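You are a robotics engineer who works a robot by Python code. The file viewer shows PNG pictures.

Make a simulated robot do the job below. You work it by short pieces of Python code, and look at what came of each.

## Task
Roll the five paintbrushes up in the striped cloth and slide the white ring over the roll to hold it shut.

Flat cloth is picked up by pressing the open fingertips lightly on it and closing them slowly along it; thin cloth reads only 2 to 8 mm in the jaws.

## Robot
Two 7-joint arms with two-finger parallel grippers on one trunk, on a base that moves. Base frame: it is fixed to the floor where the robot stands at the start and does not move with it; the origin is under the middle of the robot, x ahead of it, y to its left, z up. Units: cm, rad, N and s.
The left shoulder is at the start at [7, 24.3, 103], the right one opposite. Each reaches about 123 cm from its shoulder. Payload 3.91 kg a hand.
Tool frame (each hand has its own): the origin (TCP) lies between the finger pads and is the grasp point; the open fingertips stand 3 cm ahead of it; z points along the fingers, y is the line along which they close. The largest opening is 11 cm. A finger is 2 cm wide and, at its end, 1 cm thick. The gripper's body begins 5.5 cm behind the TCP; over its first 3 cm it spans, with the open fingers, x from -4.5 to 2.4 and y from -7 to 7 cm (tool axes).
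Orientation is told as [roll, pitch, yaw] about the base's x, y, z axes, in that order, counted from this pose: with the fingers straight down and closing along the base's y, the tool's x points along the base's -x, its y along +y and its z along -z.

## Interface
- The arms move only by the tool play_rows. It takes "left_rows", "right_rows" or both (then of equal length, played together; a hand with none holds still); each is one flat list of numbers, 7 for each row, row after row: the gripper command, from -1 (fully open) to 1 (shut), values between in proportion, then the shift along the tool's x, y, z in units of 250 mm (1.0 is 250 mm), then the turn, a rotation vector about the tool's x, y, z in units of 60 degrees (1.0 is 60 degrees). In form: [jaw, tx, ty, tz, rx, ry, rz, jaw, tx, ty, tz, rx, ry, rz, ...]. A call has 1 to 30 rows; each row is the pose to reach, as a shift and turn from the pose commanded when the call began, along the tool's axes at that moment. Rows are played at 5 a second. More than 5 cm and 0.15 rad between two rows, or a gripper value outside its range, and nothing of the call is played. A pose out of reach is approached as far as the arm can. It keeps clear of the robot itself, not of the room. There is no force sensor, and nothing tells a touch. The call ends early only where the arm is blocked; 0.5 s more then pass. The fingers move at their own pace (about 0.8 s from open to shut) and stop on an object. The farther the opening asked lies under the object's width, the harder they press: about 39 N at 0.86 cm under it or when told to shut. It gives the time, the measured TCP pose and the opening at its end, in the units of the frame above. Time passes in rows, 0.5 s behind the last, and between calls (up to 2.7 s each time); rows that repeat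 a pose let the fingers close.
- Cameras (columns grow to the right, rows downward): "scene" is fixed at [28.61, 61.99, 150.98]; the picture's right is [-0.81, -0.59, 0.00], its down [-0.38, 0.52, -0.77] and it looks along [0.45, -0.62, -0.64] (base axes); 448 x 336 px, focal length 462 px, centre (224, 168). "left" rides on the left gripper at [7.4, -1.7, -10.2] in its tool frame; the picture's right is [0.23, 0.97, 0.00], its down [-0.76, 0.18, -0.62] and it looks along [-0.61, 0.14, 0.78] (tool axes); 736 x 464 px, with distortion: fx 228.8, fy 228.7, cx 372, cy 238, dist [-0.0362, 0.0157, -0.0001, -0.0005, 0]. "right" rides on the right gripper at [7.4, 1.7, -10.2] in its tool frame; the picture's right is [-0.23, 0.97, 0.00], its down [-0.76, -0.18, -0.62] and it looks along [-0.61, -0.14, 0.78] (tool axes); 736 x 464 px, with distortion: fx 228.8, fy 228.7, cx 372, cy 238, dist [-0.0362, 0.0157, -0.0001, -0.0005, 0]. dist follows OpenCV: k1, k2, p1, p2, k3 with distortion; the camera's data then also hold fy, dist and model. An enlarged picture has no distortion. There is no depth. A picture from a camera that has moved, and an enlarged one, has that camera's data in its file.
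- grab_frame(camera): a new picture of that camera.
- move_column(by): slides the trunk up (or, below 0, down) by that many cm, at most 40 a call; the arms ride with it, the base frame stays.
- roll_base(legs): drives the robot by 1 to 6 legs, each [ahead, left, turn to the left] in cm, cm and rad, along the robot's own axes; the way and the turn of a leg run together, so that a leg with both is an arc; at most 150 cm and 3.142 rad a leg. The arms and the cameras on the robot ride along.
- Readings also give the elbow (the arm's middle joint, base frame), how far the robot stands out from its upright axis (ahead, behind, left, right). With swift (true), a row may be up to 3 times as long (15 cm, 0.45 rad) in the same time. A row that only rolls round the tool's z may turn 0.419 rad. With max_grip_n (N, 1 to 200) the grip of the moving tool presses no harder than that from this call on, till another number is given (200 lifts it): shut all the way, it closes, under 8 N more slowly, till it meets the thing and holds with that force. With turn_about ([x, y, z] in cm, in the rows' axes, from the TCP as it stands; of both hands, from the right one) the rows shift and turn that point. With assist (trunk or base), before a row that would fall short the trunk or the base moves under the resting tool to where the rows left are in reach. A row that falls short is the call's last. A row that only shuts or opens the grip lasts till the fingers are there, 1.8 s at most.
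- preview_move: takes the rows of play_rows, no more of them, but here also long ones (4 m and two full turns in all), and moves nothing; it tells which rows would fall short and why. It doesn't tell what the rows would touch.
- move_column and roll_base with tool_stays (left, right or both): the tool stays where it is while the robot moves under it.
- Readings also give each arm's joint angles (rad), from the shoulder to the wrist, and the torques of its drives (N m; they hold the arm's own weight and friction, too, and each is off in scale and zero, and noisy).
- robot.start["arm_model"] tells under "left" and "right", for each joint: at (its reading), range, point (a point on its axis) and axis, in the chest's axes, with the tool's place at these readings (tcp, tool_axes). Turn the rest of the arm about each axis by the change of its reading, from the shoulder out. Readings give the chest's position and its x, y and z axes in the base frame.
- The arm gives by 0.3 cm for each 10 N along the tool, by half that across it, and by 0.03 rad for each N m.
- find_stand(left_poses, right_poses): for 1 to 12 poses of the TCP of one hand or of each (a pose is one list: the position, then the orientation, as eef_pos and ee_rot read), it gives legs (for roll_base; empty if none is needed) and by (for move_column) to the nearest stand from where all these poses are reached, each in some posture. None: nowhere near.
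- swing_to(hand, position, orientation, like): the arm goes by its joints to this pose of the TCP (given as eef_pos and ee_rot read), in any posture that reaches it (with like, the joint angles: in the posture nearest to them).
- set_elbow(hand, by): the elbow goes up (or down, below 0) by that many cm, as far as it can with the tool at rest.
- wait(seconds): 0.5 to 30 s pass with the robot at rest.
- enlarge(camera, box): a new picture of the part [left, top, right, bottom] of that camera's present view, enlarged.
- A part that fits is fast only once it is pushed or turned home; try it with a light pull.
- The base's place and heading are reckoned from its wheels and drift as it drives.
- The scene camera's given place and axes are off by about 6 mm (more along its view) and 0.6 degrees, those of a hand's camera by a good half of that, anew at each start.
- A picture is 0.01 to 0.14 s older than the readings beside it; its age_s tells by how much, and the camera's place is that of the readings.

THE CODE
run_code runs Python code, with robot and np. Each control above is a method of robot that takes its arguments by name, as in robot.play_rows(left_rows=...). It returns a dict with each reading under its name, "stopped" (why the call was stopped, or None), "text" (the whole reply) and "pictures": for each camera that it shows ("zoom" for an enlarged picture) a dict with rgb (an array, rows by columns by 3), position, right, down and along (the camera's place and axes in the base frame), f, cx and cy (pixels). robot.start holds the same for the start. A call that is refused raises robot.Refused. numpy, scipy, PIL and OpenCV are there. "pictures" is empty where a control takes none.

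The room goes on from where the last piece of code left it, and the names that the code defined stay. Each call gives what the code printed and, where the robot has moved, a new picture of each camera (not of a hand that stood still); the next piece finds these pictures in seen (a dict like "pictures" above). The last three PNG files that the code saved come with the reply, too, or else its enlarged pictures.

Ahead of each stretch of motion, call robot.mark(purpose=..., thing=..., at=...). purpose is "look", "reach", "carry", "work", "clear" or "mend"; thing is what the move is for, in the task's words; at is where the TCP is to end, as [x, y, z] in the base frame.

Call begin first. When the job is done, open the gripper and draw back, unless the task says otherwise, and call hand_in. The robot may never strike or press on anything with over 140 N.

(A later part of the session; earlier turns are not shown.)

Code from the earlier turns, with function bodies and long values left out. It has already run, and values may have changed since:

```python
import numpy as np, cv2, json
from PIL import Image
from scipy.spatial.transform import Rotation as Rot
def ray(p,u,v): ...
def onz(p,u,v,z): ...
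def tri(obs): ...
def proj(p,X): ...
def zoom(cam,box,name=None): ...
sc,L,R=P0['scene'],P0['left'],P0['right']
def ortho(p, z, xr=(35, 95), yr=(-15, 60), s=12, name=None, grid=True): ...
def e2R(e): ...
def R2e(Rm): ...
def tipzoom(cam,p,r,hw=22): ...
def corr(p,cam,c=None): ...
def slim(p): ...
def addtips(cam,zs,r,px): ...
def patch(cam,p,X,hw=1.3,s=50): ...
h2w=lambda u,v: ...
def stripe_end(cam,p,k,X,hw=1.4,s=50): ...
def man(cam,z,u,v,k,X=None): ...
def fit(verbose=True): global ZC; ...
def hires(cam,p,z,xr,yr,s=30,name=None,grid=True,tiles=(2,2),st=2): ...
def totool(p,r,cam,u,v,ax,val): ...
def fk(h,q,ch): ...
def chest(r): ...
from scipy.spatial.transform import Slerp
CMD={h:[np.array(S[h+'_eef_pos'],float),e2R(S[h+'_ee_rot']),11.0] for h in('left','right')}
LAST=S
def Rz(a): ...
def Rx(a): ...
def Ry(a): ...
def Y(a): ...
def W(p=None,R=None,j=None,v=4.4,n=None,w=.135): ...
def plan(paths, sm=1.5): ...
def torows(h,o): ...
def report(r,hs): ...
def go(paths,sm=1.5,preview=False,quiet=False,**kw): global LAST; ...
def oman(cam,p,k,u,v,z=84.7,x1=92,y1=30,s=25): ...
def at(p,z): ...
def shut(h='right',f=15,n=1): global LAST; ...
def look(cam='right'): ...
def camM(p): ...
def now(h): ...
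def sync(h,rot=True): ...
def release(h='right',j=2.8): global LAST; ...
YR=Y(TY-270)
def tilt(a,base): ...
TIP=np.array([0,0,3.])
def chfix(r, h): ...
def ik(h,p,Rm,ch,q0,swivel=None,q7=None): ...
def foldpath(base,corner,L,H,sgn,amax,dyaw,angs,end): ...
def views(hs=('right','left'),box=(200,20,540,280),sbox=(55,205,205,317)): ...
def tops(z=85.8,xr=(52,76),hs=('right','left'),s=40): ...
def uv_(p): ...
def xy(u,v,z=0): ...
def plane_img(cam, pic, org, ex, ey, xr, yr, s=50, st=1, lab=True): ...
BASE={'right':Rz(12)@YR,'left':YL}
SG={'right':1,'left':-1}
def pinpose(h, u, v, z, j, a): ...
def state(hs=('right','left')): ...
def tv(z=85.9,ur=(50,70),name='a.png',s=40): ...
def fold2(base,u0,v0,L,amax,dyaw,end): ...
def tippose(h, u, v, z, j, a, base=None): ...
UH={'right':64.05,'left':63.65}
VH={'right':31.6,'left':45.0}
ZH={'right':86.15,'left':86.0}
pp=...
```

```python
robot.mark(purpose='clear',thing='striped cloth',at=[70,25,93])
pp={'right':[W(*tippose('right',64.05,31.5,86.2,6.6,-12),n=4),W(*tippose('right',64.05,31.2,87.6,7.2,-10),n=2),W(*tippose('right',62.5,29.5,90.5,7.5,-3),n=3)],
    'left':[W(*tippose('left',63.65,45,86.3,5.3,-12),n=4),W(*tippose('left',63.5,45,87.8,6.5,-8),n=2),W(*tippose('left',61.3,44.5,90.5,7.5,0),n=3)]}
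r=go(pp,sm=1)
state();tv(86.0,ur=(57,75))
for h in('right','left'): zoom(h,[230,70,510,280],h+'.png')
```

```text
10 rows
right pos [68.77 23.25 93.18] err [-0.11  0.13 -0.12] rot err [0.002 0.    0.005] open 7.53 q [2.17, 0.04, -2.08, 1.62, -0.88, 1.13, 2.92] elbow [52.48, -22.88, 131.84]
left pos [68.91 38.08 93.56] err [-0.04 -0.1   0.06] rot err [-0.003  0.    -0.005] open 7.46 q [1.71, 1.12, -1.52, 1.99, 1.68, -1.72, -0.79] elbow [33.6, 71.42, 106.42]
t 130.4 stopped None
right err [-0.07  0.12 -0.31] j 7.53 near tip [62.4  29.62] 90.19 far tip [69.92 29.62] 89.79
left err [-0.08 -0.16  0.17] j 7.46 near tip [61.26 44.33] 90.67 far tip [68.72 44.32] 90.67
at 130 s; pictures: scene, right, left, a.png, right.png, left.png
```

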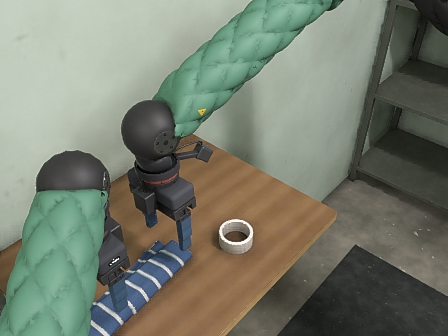

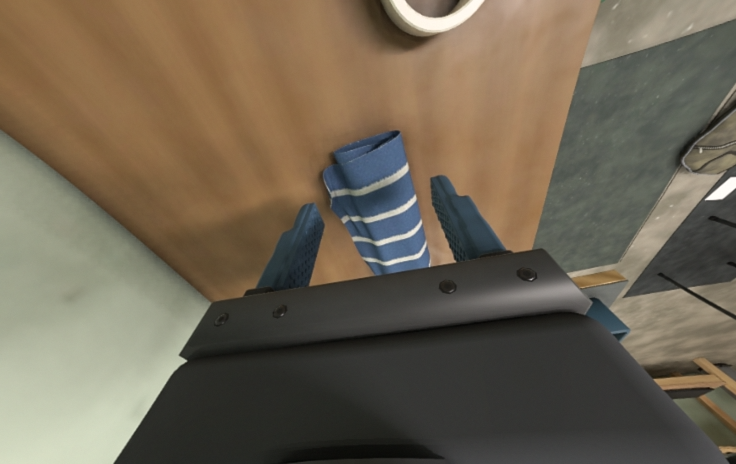

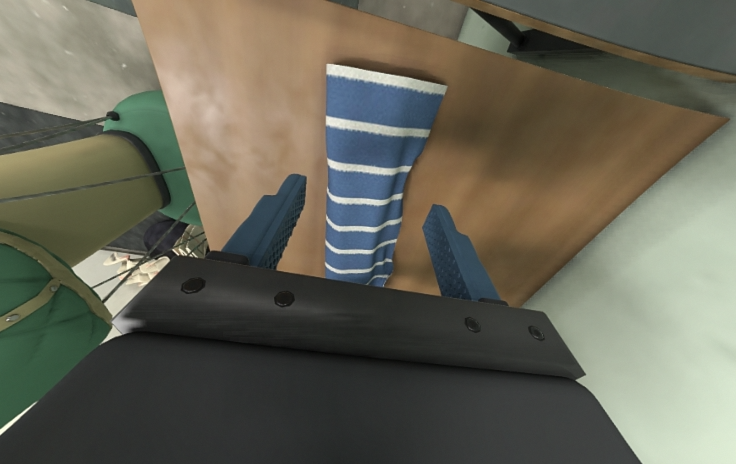

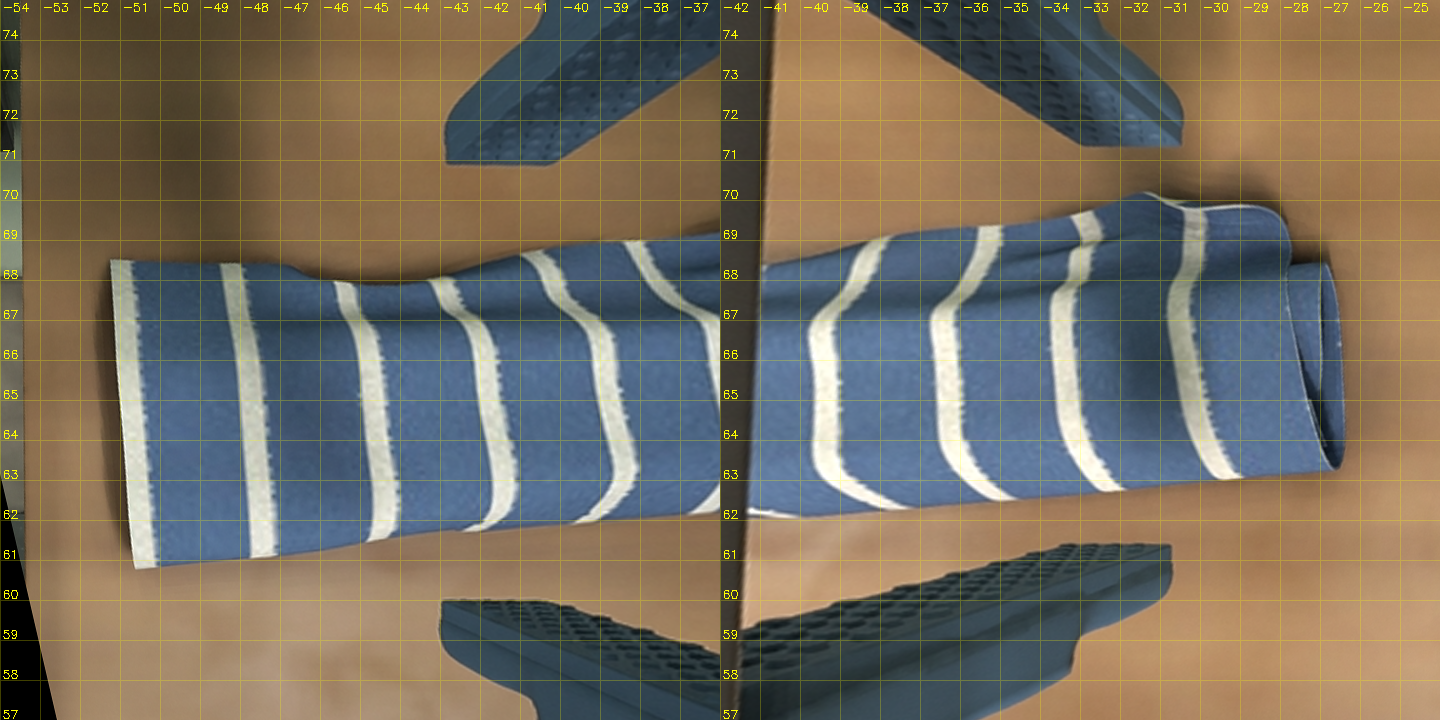

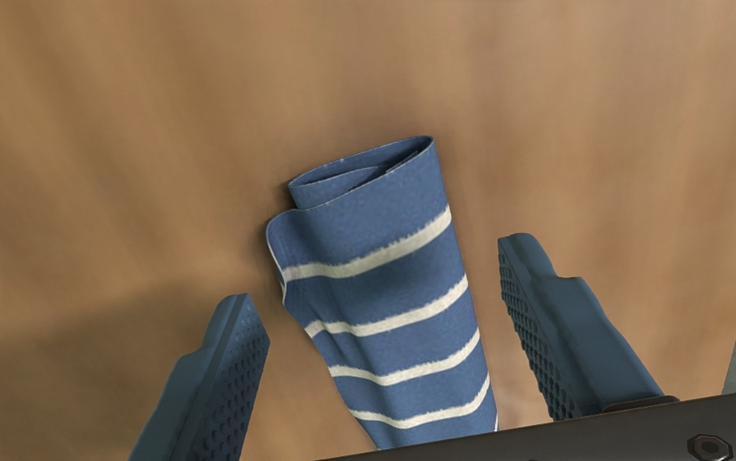

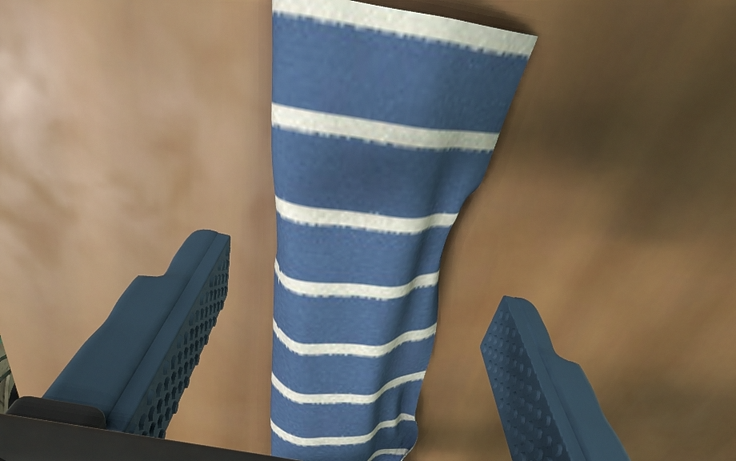

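```python
zs=zoom('scene',[135,228,205,280]);zr=zoom('right',[305,120,425,225])
Image.fromarray(zs['rgb']).resize((896,672),Image.LANCZOS).save('a.png');Image.fromarray(zr['rgb']).resize((1104,692),Image.LANCZOS).save('b.png')
```

```text
at 130 s; pictures: a.png, b.png
```

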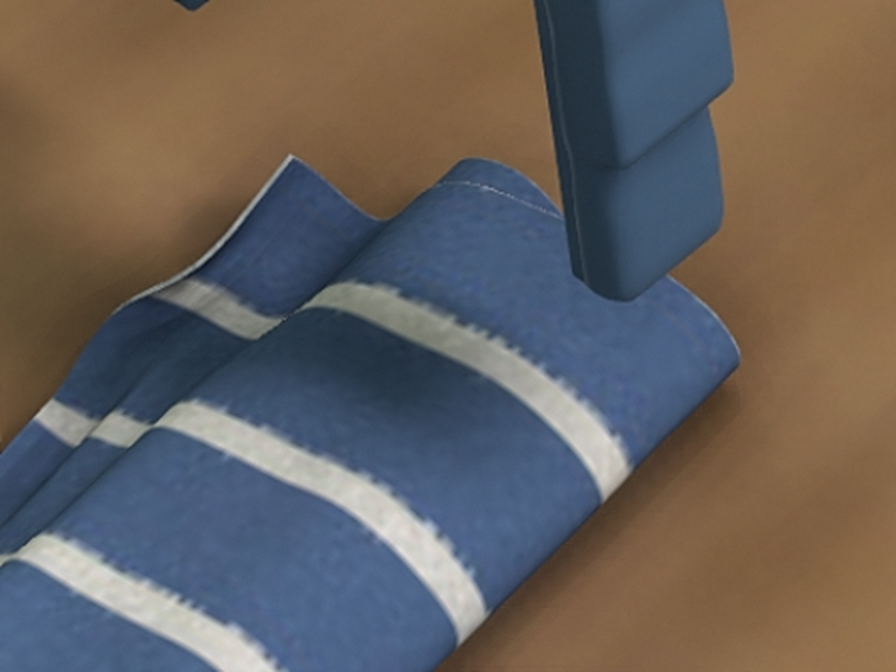

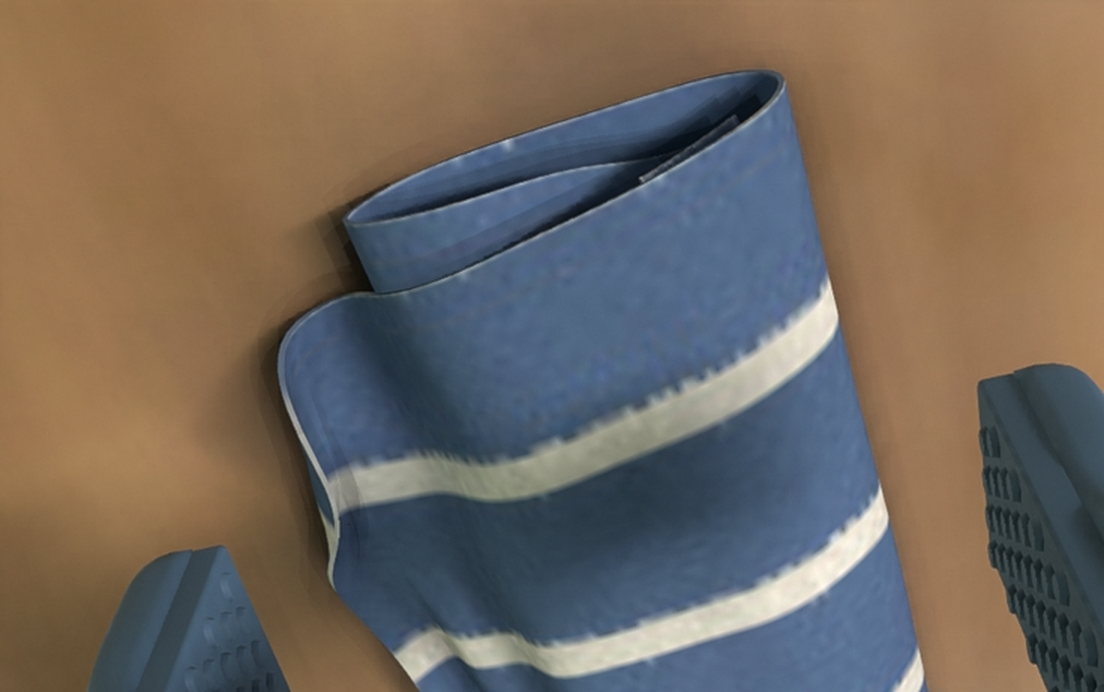

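```python
sync('right');sync('left')
RL=Rx(-30)@Y(-90)
def Lp(y,z,x=68.2,R=RL): return np.array([x,y,z])-R@TIP
RC=np.array([61.3,12.95,85.75]);TH=55;RO=np.array([0,0,2.0])
def ringpick(al): return Rz(al)@Ry(-TH)@Y(-180)
def ringthread(lean=0,pitch=0,yaw=0): return Rz(yaw)@Rx(-pitch)@Ry(lean)@Rx(90-TH)@Y(-270)
ch=chfix(LAST,'right');q0=LAST['right_joint angles']
for al in(40,20,0,-20):
    Rm=ringpick(al);o=[]
    for ez in(100,115,130):
        q,Pp,e=ik('right',RC-Rm@RO,Rm,ch,q0,swivel=ez);o.append(f'{ez}: {q[3:].round(2)}')
    print('pick',al,' | '.join(o))
for lean in(0,15,-15):
  for yy in(17,22,33):
    Rm=ringthread(lean,6);o=[]
    for ez in(100,115,130):
        q,Pp,e=ik('right',np.array([68.2,yy,87.6])-Rm@RO,Rm,ch,q0,swivel=ez);o.append(f'{ez}: {q[3:].round(2)}')
    print('thread',lean,yy,' | '.join(o))
print(ringpick(0).round(2),ringthread().round(2))
```

```text
sync right [68.81 23.24 92.99] off [-0.07  0.12 -0.31] [ 0.002   0.0016 -0.0001]
sync left [68.87 38.02 93.67] off [-0.08 -0.16  0.17] [-0.0013 -0.     -0.0023]
pick 40 100: [ 2.35 -2.6   1.17  1.32] | 115: [ 2.35 -2.64  1.01  1.63] | 130: [ 2.35 -2.76  0.86  2.03]
pick 20 100: [ 2.34 -2.64  1.55  1.6 ] | 115: [ 2.34 -2.56  1.39  1.87] | 130: [ 2.34 -2.53  1.18  2.18]
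pick 0 100: [ 2.27 -2.58  1.89  1.85] | 115: [ 2.27 -2.4   1.69  2.11] | 130: [ 2.27 -2.27  1.43  2.36]
pick -20 100: [ 2.16 -2.44  2.15  2.11] | 115: [ 2.16 -2.19  1.91  2.35] | 130: [ 2.16 -1.99  1.59  2.53]
thread 0 17 100: [ 1.89 -1.54  1.19  3.01] | 115: [ 1.89 -1.3   0.88  2.95] | 130: [ 1.89 -0.87  0.56  2.7 ]
thread 0 22 100: [ 1.84 -1.56  1.19  3.05] | 115: [ 1.84 -1.31  0.87  3.  ] | 130: [ 1.84 -0.86  0.55  2.74]
thread 0 33 100: [ 1.67 -1.6   1.19  3.09] | 115: [ 1.67 -1.31  0.87  3.04] | 130: [ 1.67 -0.76  0.54  2.75]
thread 15 17 100: [ 1.79 -1.28  1.23  2.99] | 115: [ 1.79 -0.97  0.94  2.83] | 130: [ 1.79 -0.44  0.7   2.45]
thread 15 22 100: [ 1.73 -1.3   1.22  3.02] | 115: [ 1.73 -0.97  0.93  2.87] | 130: [ 1.73 -0.4   0.69  2.47]
thread 15 33 100: [ 1.57 -1.34  1.21  3.06] | 115: [ 1.57 -0.95  0.91  2.9 ] | 130: [ 1.57 -0.27  0.68  2.46]
thread -15 17 100: [ 1.99 -1.81  1.16  3.04] | 115: [ 1.99 -1.66  0.85  3.1 ] | 130: [ 1.99 -1.44  0.5   3.09]
thread -15 22 100: [ 1.93 -1.83  1.17  3.08] | 115: [ 1.93 -1.67  0.86  3.14] | 130: [ 1.93 -1.44  0.5   3.13]
thread -15 33 100: [ 1.77 -1.87  1.18  3.12] | 115: [ 1.77 -1.67  0.86  3.19] | 130: [ 1.77 -1.36  0.5   3.16]
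[[ 0.57  0.    0.82]
 [ 0.   -1.    0.  ]
 [ 0.82  0.   -0.57]] [[ 0.   -1.    0.  ]
 [-0.82 -0.    0.57]
 [-0.57 -0.   -0.82]]
at 130 s; pictures: none, as the robot has not moved
```

```python
RP=ringpick(0);gp=RC-RP@RO
pp=dict(right=[W([63,16,95.5],Slerp([0,1],Rot.from_matrix([CMD['right'][1],RP]))(.5).as_matrix(),8.2,w=.145),W(gp+[-2.2,0,5.2],RP,8.6,w=.145),W(gp+[-1.2,0,3.0],v=1.3)],
        left=[W([68.6,34,94],Rx(-14)@Y(-92),9),W(Lp(26,89.3),RL,10.4),W(Lp(25.2,88.0),v=1.3)])
go(pp,preview=True)
robot.mark(purpose='reach',thing='white ring',at=gp.tolist())
r=go(pp)
pr=sync('right');pl=sync('left')
hires('right',pr,86.8,(55,75),(6,28),s=40,name='a.png');hires('left',pl,85.6,(60,78),(16,40),s=40,name='b.png');0
```

```text
17 rows: every row is in reach
17 rows
right pos [58.48 13.02 90.08] err [0.02 0.07 0.18] rot err [0.001 0.002 0.001] open 8.61 q [2.4, -0.04, -2.24, 2.3, -2.16, 1.19, 2.52] elbow [45.01, -19.55, 141.25]
left pos [68.19 26.84 90.22] err [-0.01  0.14 -0.38] rot err [ 0.004 -0.001 -0.005] open 10.4 q [1.53, 1.11, -1.43, 2.03, 1.91, -1.28, -0.69] elbow [34.11, 71.04, 102.65]
t 134.5 stopped None
sync right [58.48 12.95 90.1 ] off [0.02 0.   0.2 ] [ 0.0043 -0.0004  0.0004]
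sync left [68.22 26.81 90.35] off [ 0.02  0.11 -0.24] [ 0.0034  0.0008 -0.0028]
at 134 s; pictures: scene, right, left, a.png, b.png
```

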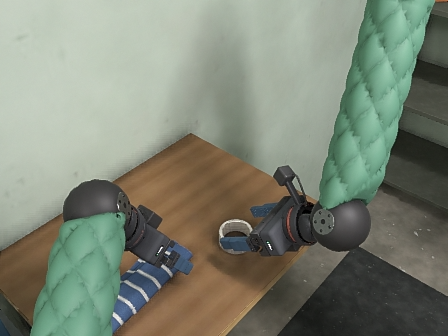

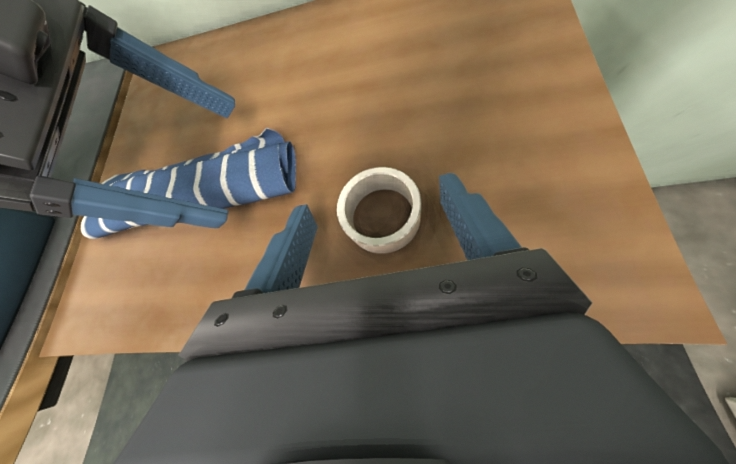

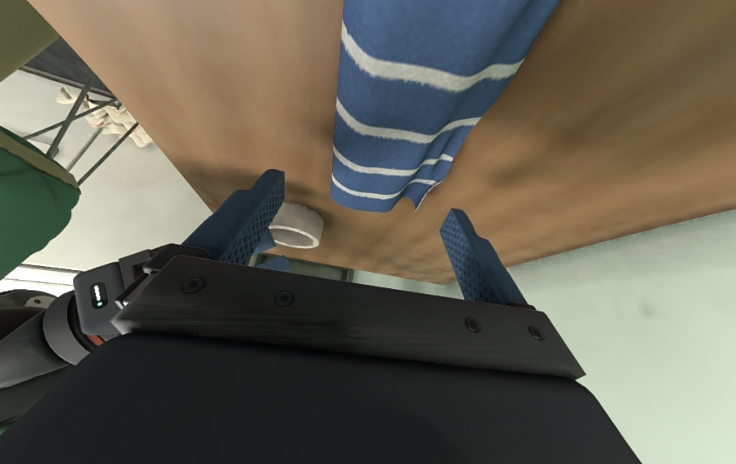

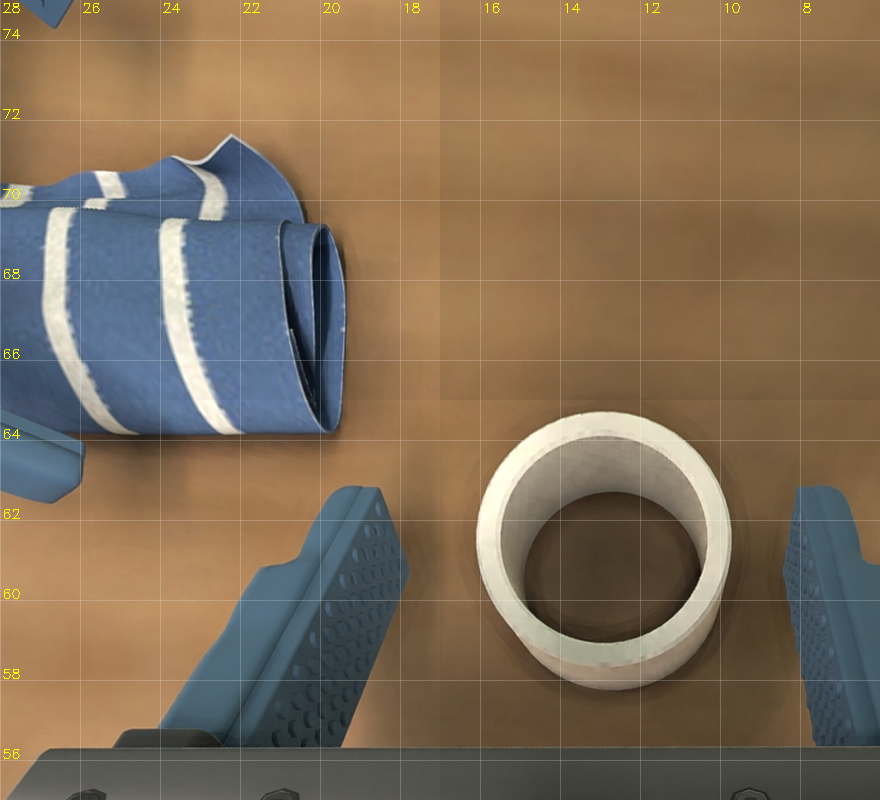

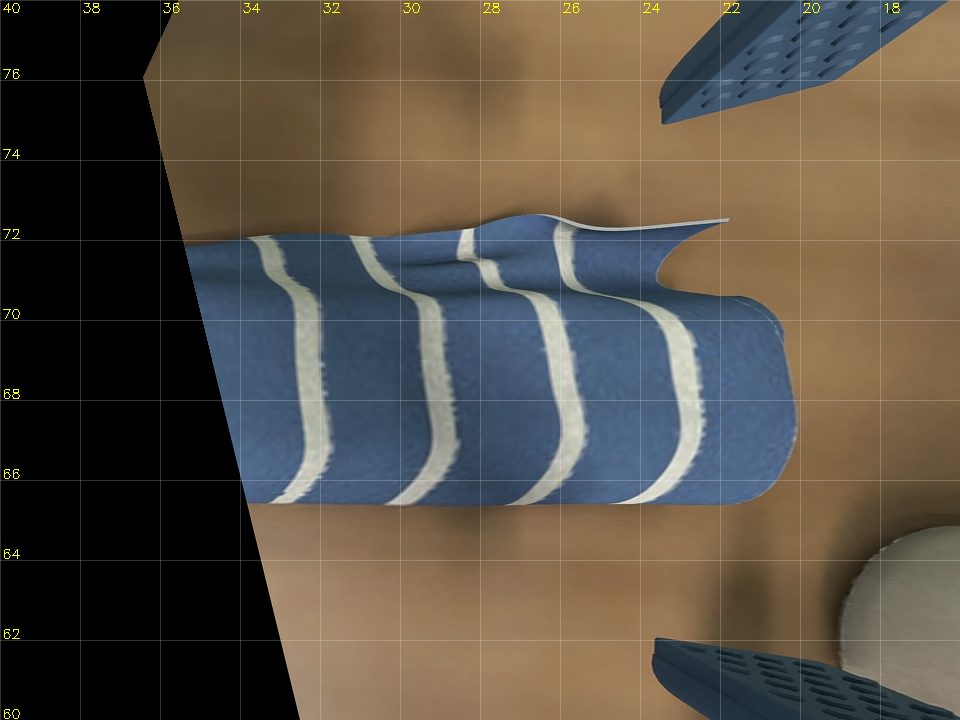

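```python
RC=np.array([61.45,12.92,85.7]);gp=RC-RP@RO
gl=Lp(24.3,84.8,68.1)
robot.mark(purpose='reach',thing='roll and white ring',at=gp.tolist())
go(dict(right=[W(gp+[-.2,0,.9],RP,7.8,v=1.2),W(gp,v=.5),W(n=1)],left=[W(gl+[0,.2,.9],RL,v=1.2),W(gl,v=.5),W(n=1)]),sm=1)
print(now('left')[0]-gl,now('right')[0]-gp)
r=go(dict(right=[W(j=6.0,n=5),W(j=0,n=5),W(n=3)],left=[W(j=5.5,n=5),W(j=2.5,n=5),W(j=0,n=3)]),sm=0,max_grip_n=20)
pr=now('right')[2];pl=now('left')[2]
zoom('right',[120,60,440,260],'a.png');zoom('left',[260,100,500,270],'b.png');z=zoom('scene',[125,215,225,290]);Image.fromarray(z['rgb']).resize((896,672),Image.LANCZOS).save('c.png')
```

```text
7 rows
right pos [59.77 12.88 86.89] err [-0.04 -0.04  0.04] rot err [-0.001  0.005 -0.   ] open 7.8 q [2.32, -0.04, -2.27, 2.27, -2.22, 1.22, 2.52] elbow [48.21, -19.32, 138.54]
left pos [68.19 25.75 87.37] err [ 0.09 -0.05 -0.03] rot err [0.004 0.    0.004] open 10.4 q [1.5, 1.1, -1.44, 2.04, 1.87, -1.24, -0.68] elbow [34.41, 70.82, 101.42]
t 136.0 stopped None
[ 0.04710254 -0.06903819  0.08896402] [ 0.07144284 -0.15879729 -0.11328898]
13 rows
right pos [59.72 12.92 86.88] err [-0.09  0.    0.03] rot err [-0.005 -0.003  0.003] open 6.28 q [2.32, -0.04, -2.27, 2.27, -2.22, 1.22, 2.52] elbow [48.15, -18.79, 137.99]
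left pos [68.12 25.79 87.59] err [ 0.02 -0.01  0.19] rot err [-0.007 -0.002  0.005] open 2.49 q [1.51, 1.11, -1.46, 2.04, 1.88, -1.23, -0.68] elbow [34.48, 70.96, 101.83]
t 146.1 stopped None
at 147 s; pictures: scene, right, left, a.png, b.png, c.png
```

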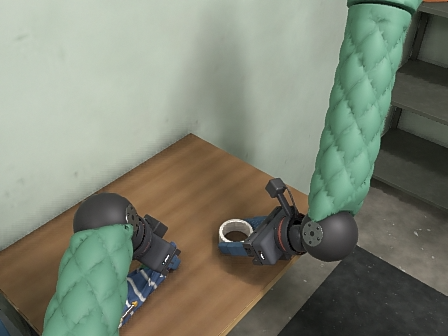

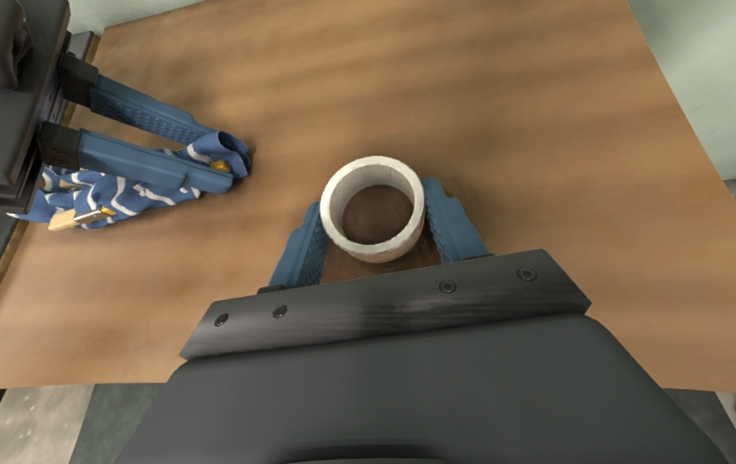

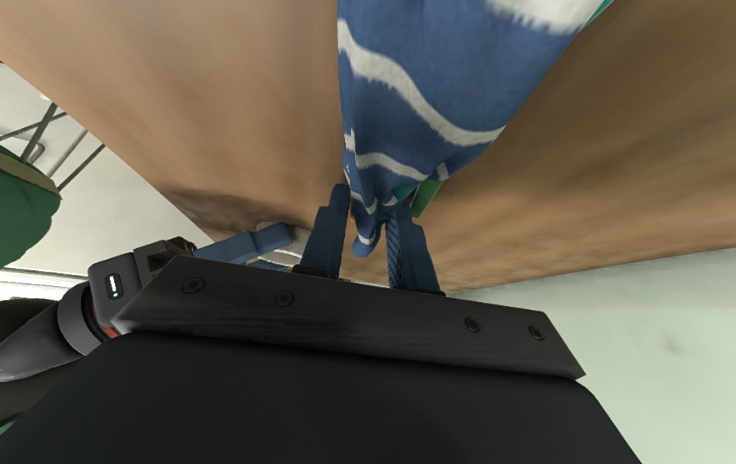

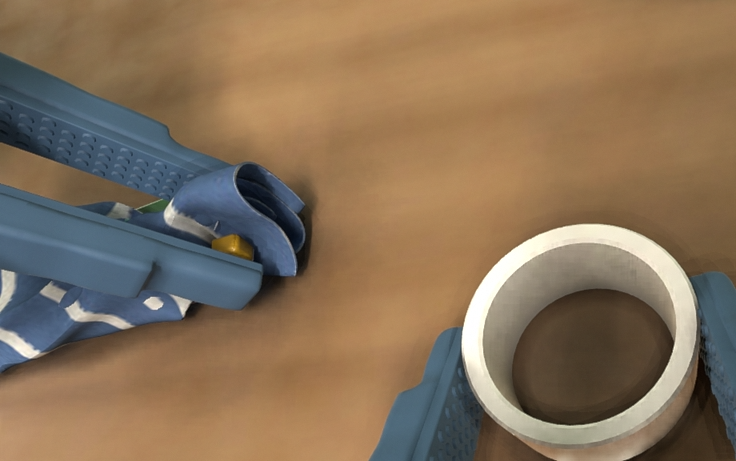

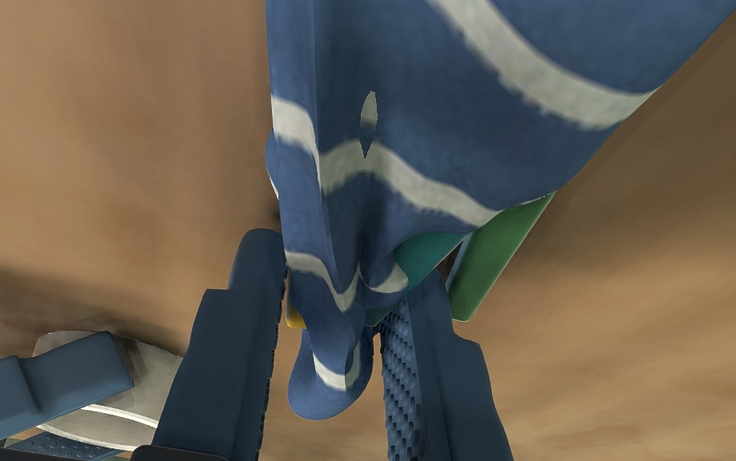

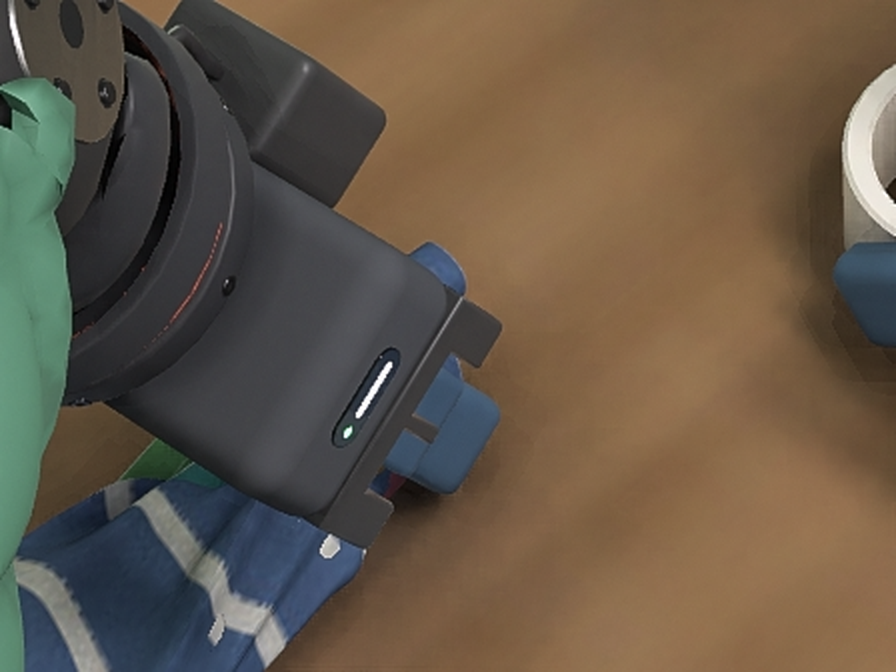

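```python
print(r['text'])
a=zoom('right',[0,120,140,250]);b=zoom('right',[110,110,270,225]);c=zoom('left',[300,0,640,230])
Image.fromarray(a['rgb']).resize((1104,692),Image.LANCZOS).save('a.png');Image.fromarray(b['rgb']).resize((1104,692),Image.LANCZOS).save('b.png');Image.fromarray(c['rgb']).resize((1104,692),Image.LANCZOS).save('c.png')
```

```text
t: 146.1
left_eef_pos: [68.12, 25.79, 87.59]
left_ee_rot: [0.002, -0.531, -1.567]
left_opening: 2.49
left_joint angles: [1.513, 1.107, -1.459, 2.039, 1.88, -1.225, -0.682]
left_joint torques: [31.24, 0.77, 15.9, 2.72, 0.37, 0.01, 0.35]
left_elbow: [34.48, 70.96, 101.83]
right_eef_pos: [59.72, 12.92, 86.88]
right_ee_rot: [0.008, 0.963, -3.132]
right_opening: 6.28
right_joint angles: [2.323, -0.044, -2.267, 2.271, -2.222, 1.222, 2.524]
right_joint torques: [34.24, 8.96, 7.78, -5.09, -0.13, 0.48, 0.16]
right_elbow: [48.15, -18.79, 137.99]
left joints allow a turn about the tool's z of: [2.269, -3.84]
right joints allow a turn about the tool's z of: [1.396, -1.047]
trunk travel left (down, up): [-47.5, 46.5]
robot x, y, heading: [-0.15, -0.31, 0.001]
stands out: [74.5, 27.0, 81.8, 29.6]
chest position: [0.78, 2.17, 102.95]
chest axes: [[1.0, -0.0002, -0.008], [0.0, 0.9998, -0.0213], [0.008, 0.0213, 0.9997]]
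at 150 s; pictures: a.png, b.png, c.png
```

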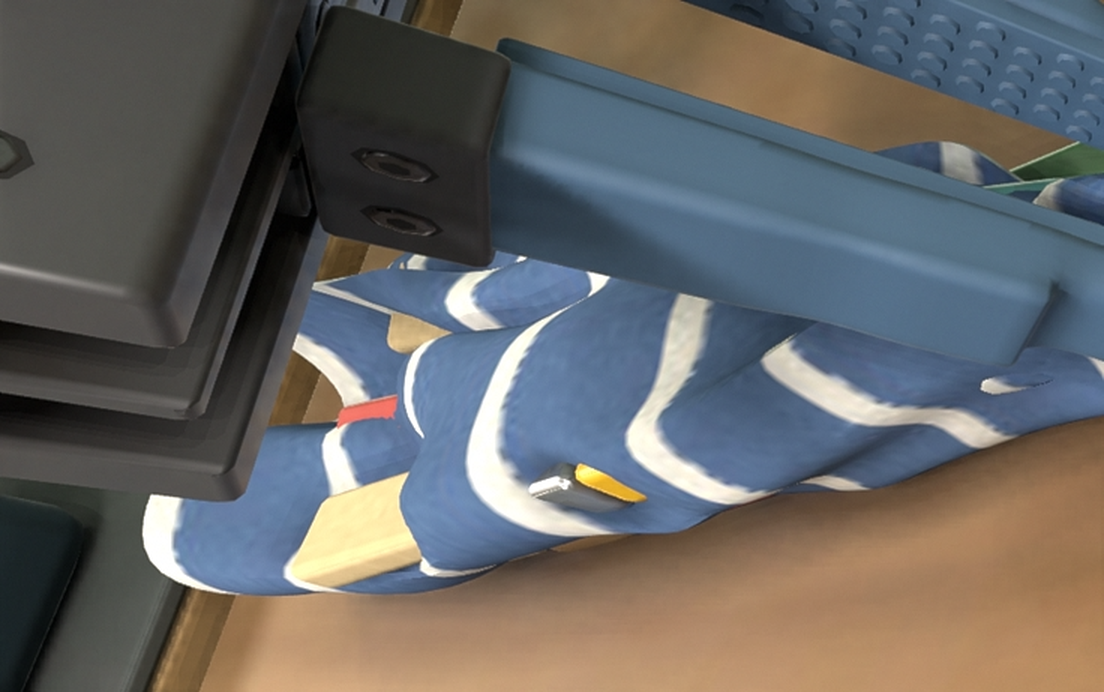

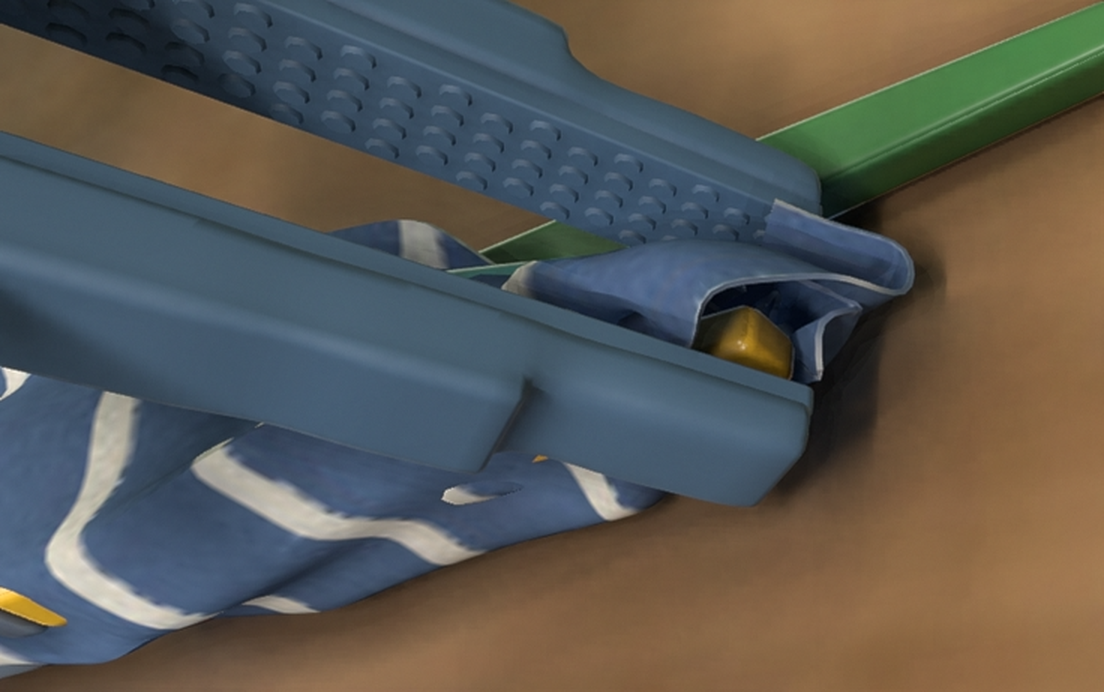

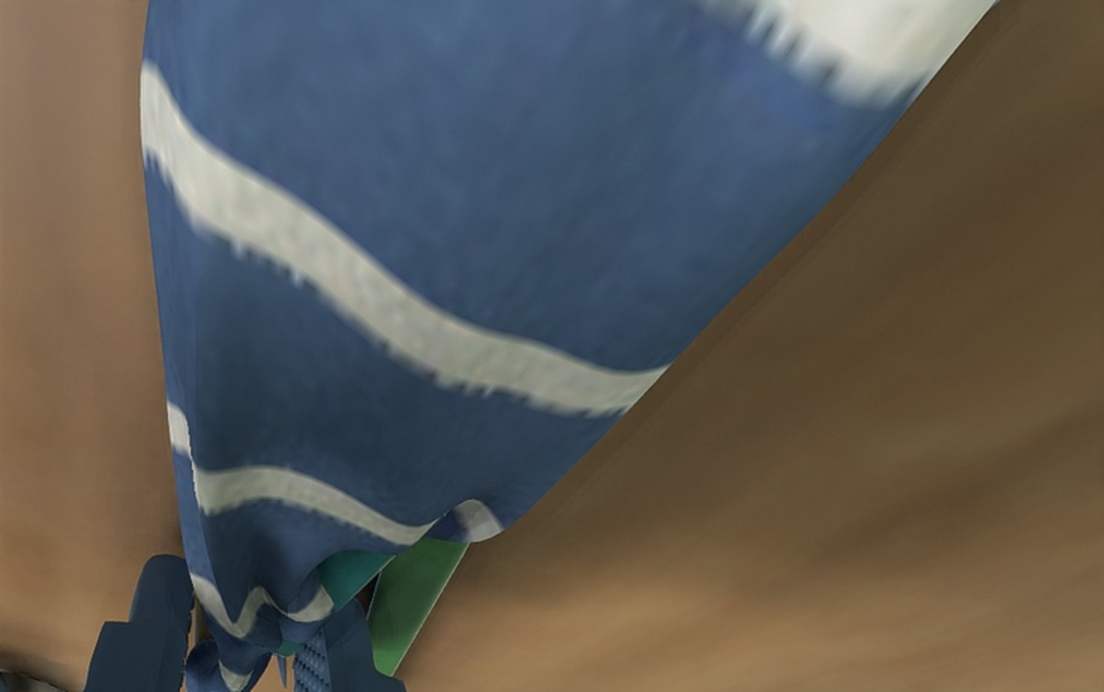

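```python
robot.mark(purpose='mend',thing='roll',at=[68.1,32,99])
p=CMD['left'][0]
r=go(dict(left=[W(j=4.6,n=1),W(n=1),W(p+[0,1.2,3.5],j=5.5,n=2),W([67.5,33,100],Rx(-8)@Y(-90),9,n=4)]),sm=.5)
zoom('right',[0,60,330,270],'a.png');zoom('left',[220,20,540,280],'b.png');z=zoom('scene',[55,200,235,335]);Image.fromarray(z['rgb']).resize((896,672),Image.LANCZOS).save('c.png')
```

```text
9 rows
left pos [67.53 33.03 99.96] err [ 0.03  0.03 -0.04] rot err [-0.005 -0.002  0.002] open 9.02 q [1.74, 1.08, -1.44, 2.0, 1.83, -1.69, -0.62] elbow [35.15, 70.04, 108.03]
t 152.9 stopped None
at 153 s; pictures: scene, left, a.png, b.png, c.png
```

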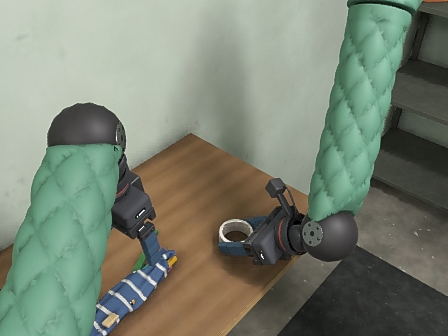

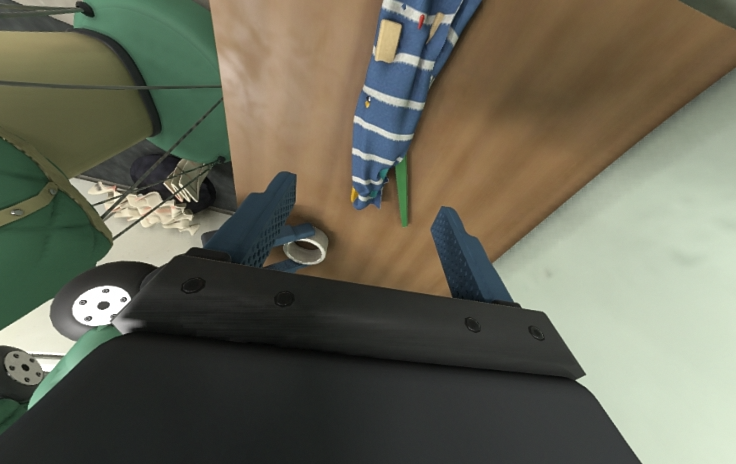

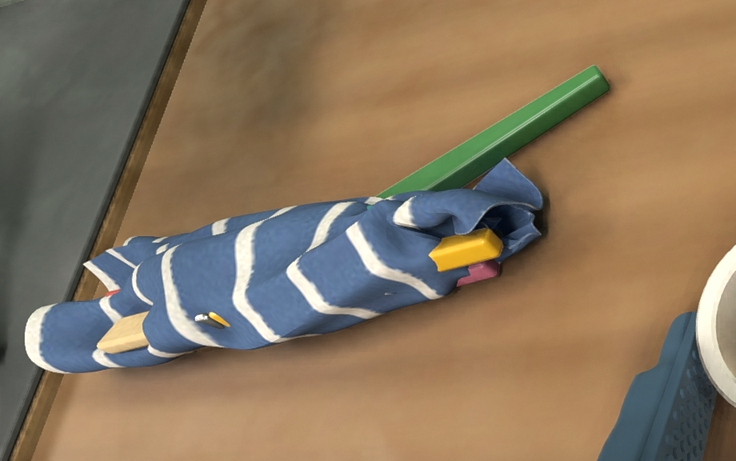

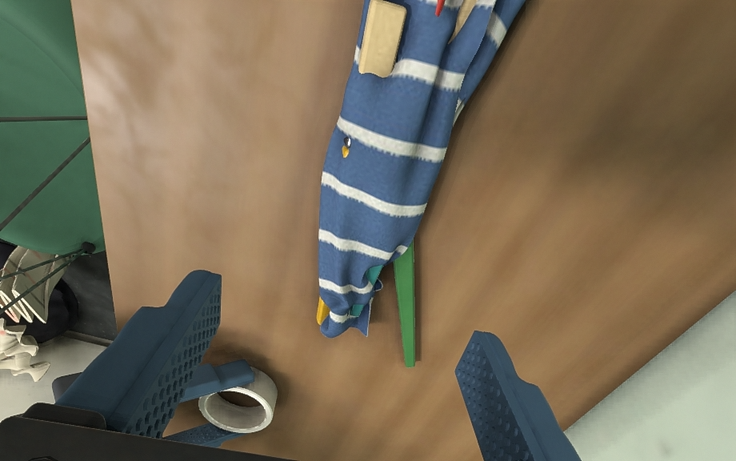

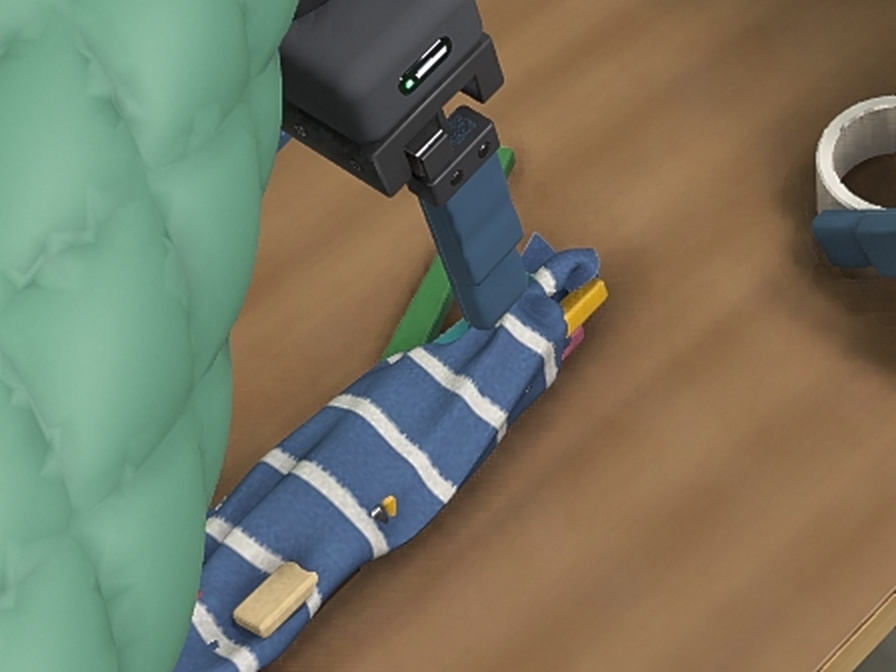

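```python
pl=now('left')[2];pr=now('right')[2]
hires('left',pl,85.5,(60,80),(14,46),s=40,name='a.png',tiles=(2,3))
hires('scene',sc,85.5,(60,80),(14,46),s=40,name='b.png',tiles=(2,3))
z=zoom('right',[0,120,300,250]);Image.fromarray(z['rgb']).resize((1472,922),Image.LANCZOS).save('c.png')
```

```text
at 153 s; pictures: a.png, b.png, c.png
```

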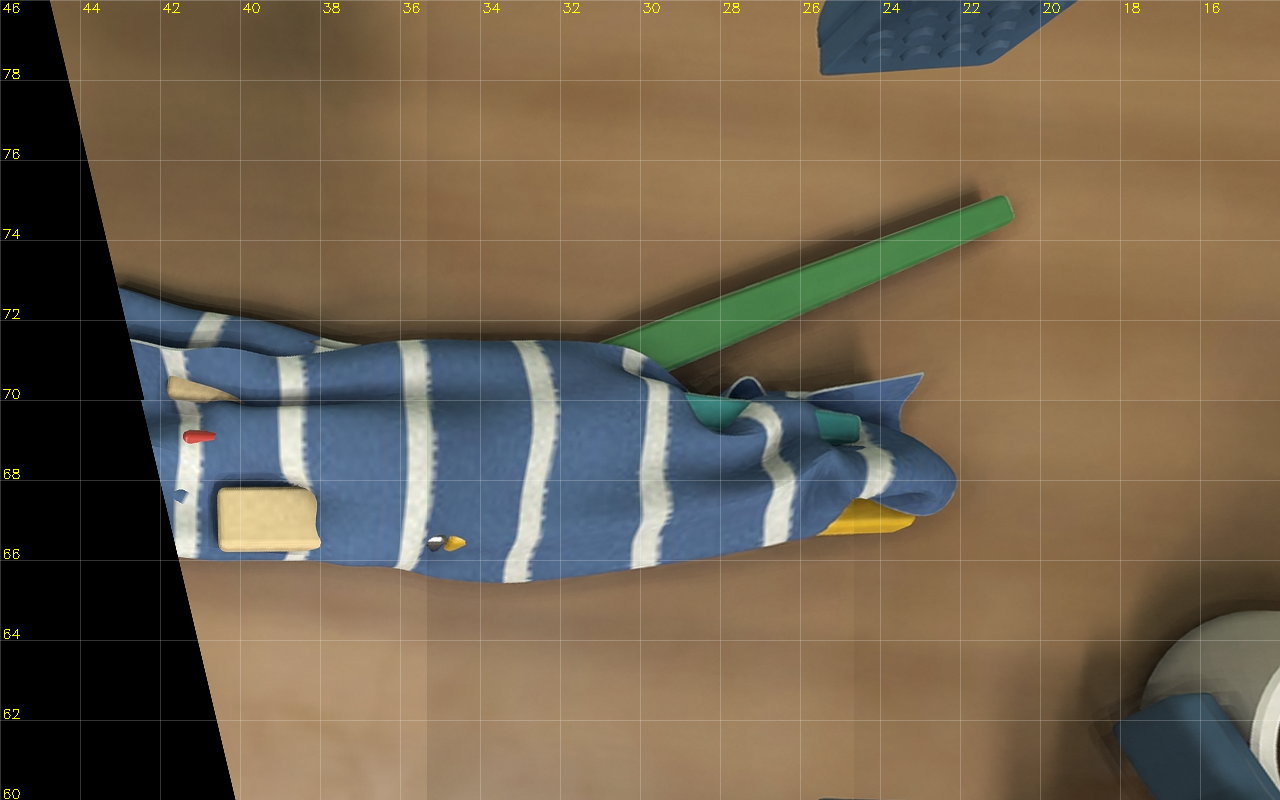

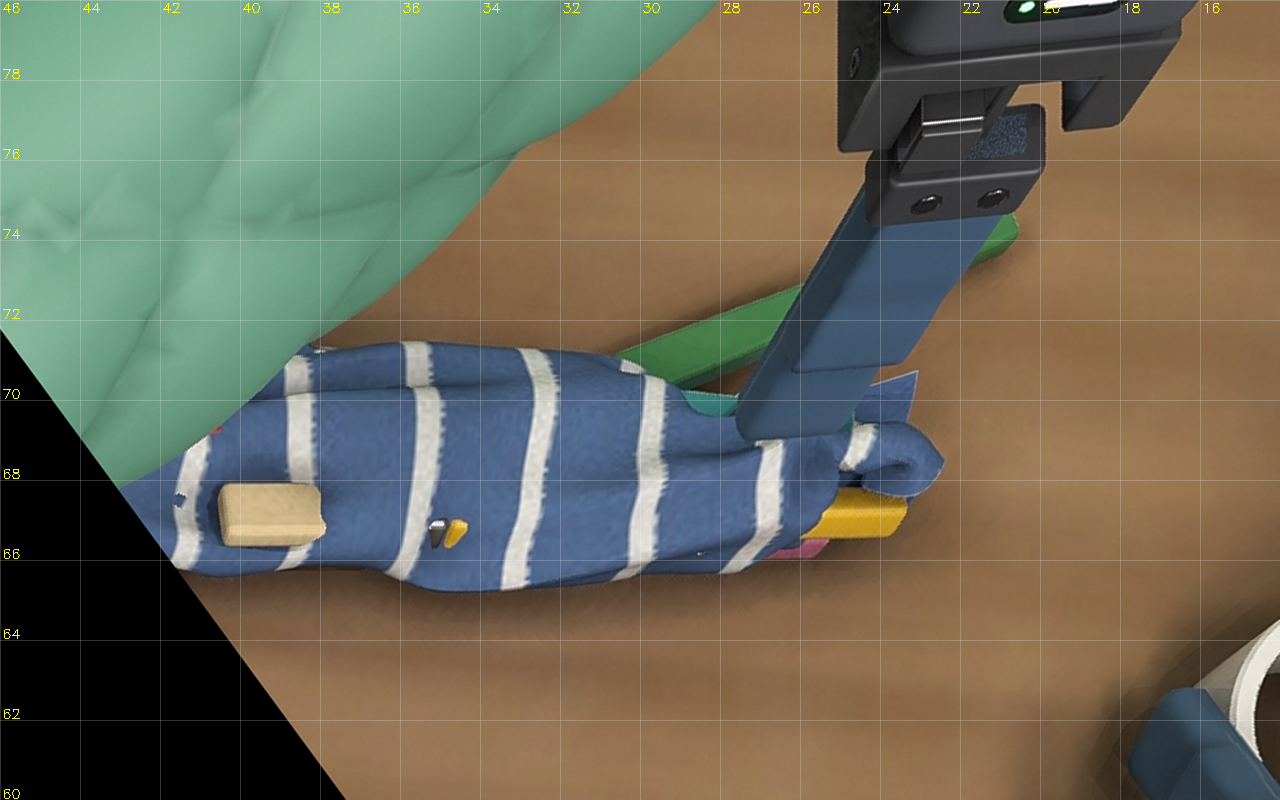

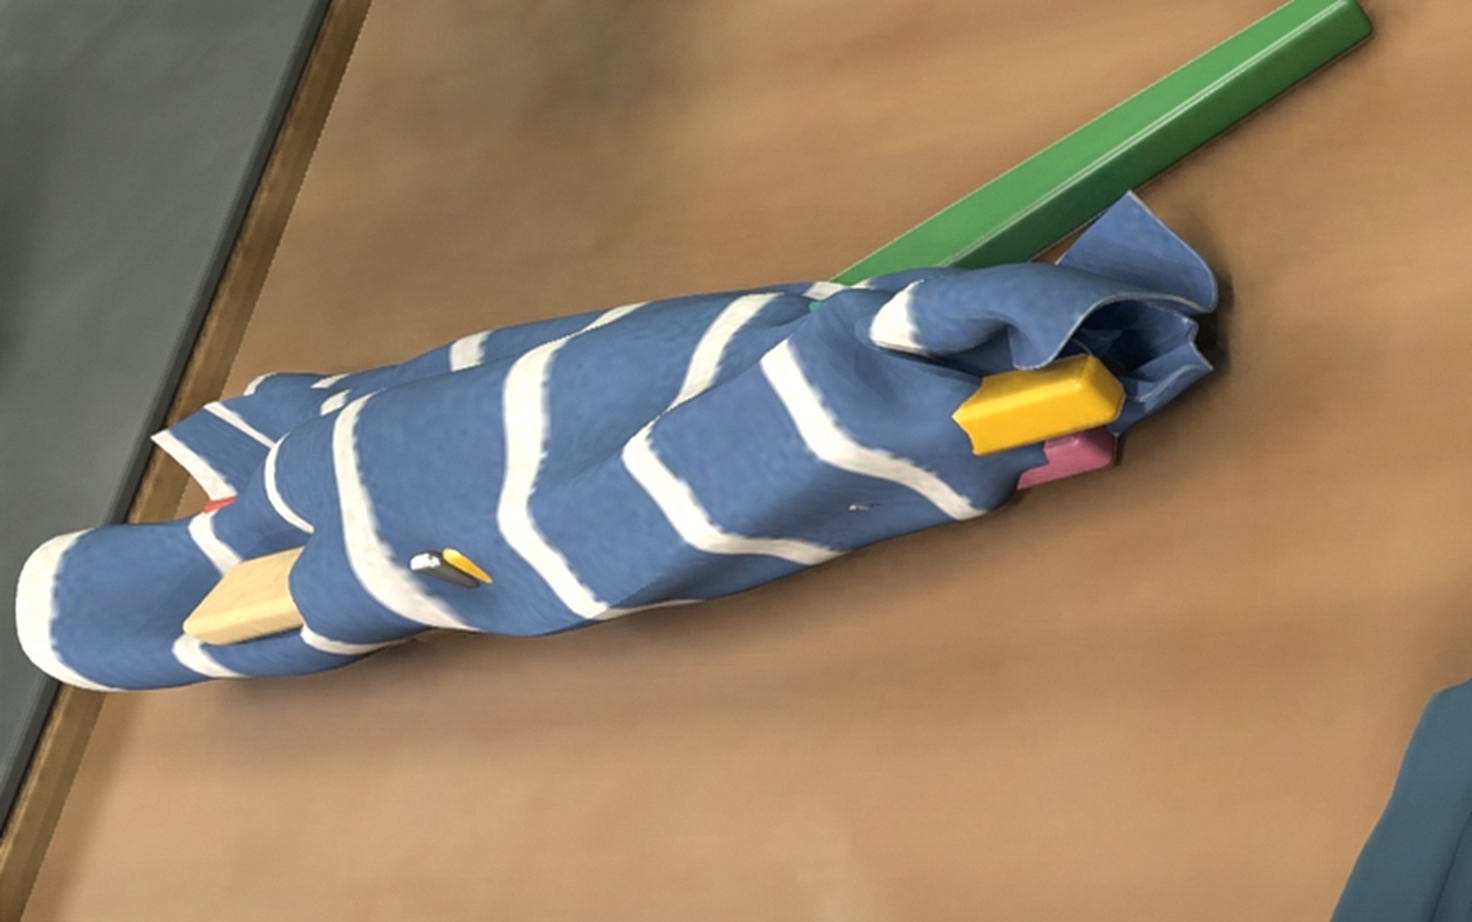

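```python
robot.mark(purpose='mend',thing='green paintbrush',at=[73.5,24.2,87.1])
release('right',8.2)
sync('left');p=CMD['right'][0]
RG=Y(-249.5)
pp=dict(right=[W(p+[-1,0,4.5],v=2),W([68,16,95],Slerp([0,1],Rot.from_matrix([RP,RG]))(.75).as_matrix(),5,w=.145),W([73.6,23.5,92],RG,3.2)],
        left=[W([67.5,35,100]),W([67.5,40,97],Y(-60),5),W([67.5,40.5,95])])
go(pp,preview=True);r=go(pp)
pr=sync('right');pl=sync('left')
hires('left',pl,85.5,(60,78),(32,50),s=45,name='a.png');hires('right',pr,84.9,(62,80),(16,38),s=45,name='b.png');0
```

```text
sync left [ 67.6   32.91 100.  ] off [ 0.1  -0.09  0.  ] [-0.0068 -0.0015  0.0052]
15 rows: every row is in reach
15 rows
right pos [73.57 23.58 91.82] err [-0.03  0.08 -0.18] rot err [-0.004 -0.    -0.001] open 3.19 q [2.03, 0.06, -1.98, 1.53, -1.07, 1.23, 2.5] elbow [56.17, -24.11, 125.82]
left pos [67.48 40.79 95.14] err [-0.02  0.29  0.14] rot err [ 0.004 -0.002 -0.005] open 4.99 q [1.73, 1.17, -1.51, 2.01, 1.69, -1.74, -0.21] elbow [30.92, 72.58, 107.08]
t 157.3 stopped None
sync right [73.66 23.73 91.71] off [ 0.06  0.23 -0.29] [-0.0044  0.0027 -0.0041]
sync left [67.45 40.75 95.06] off [-0.05  0.25  0.06] [ 0.0029 -0.0027 -0.0016]
at 157 s; pictures: scene, right, left, a.png, b.png
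```

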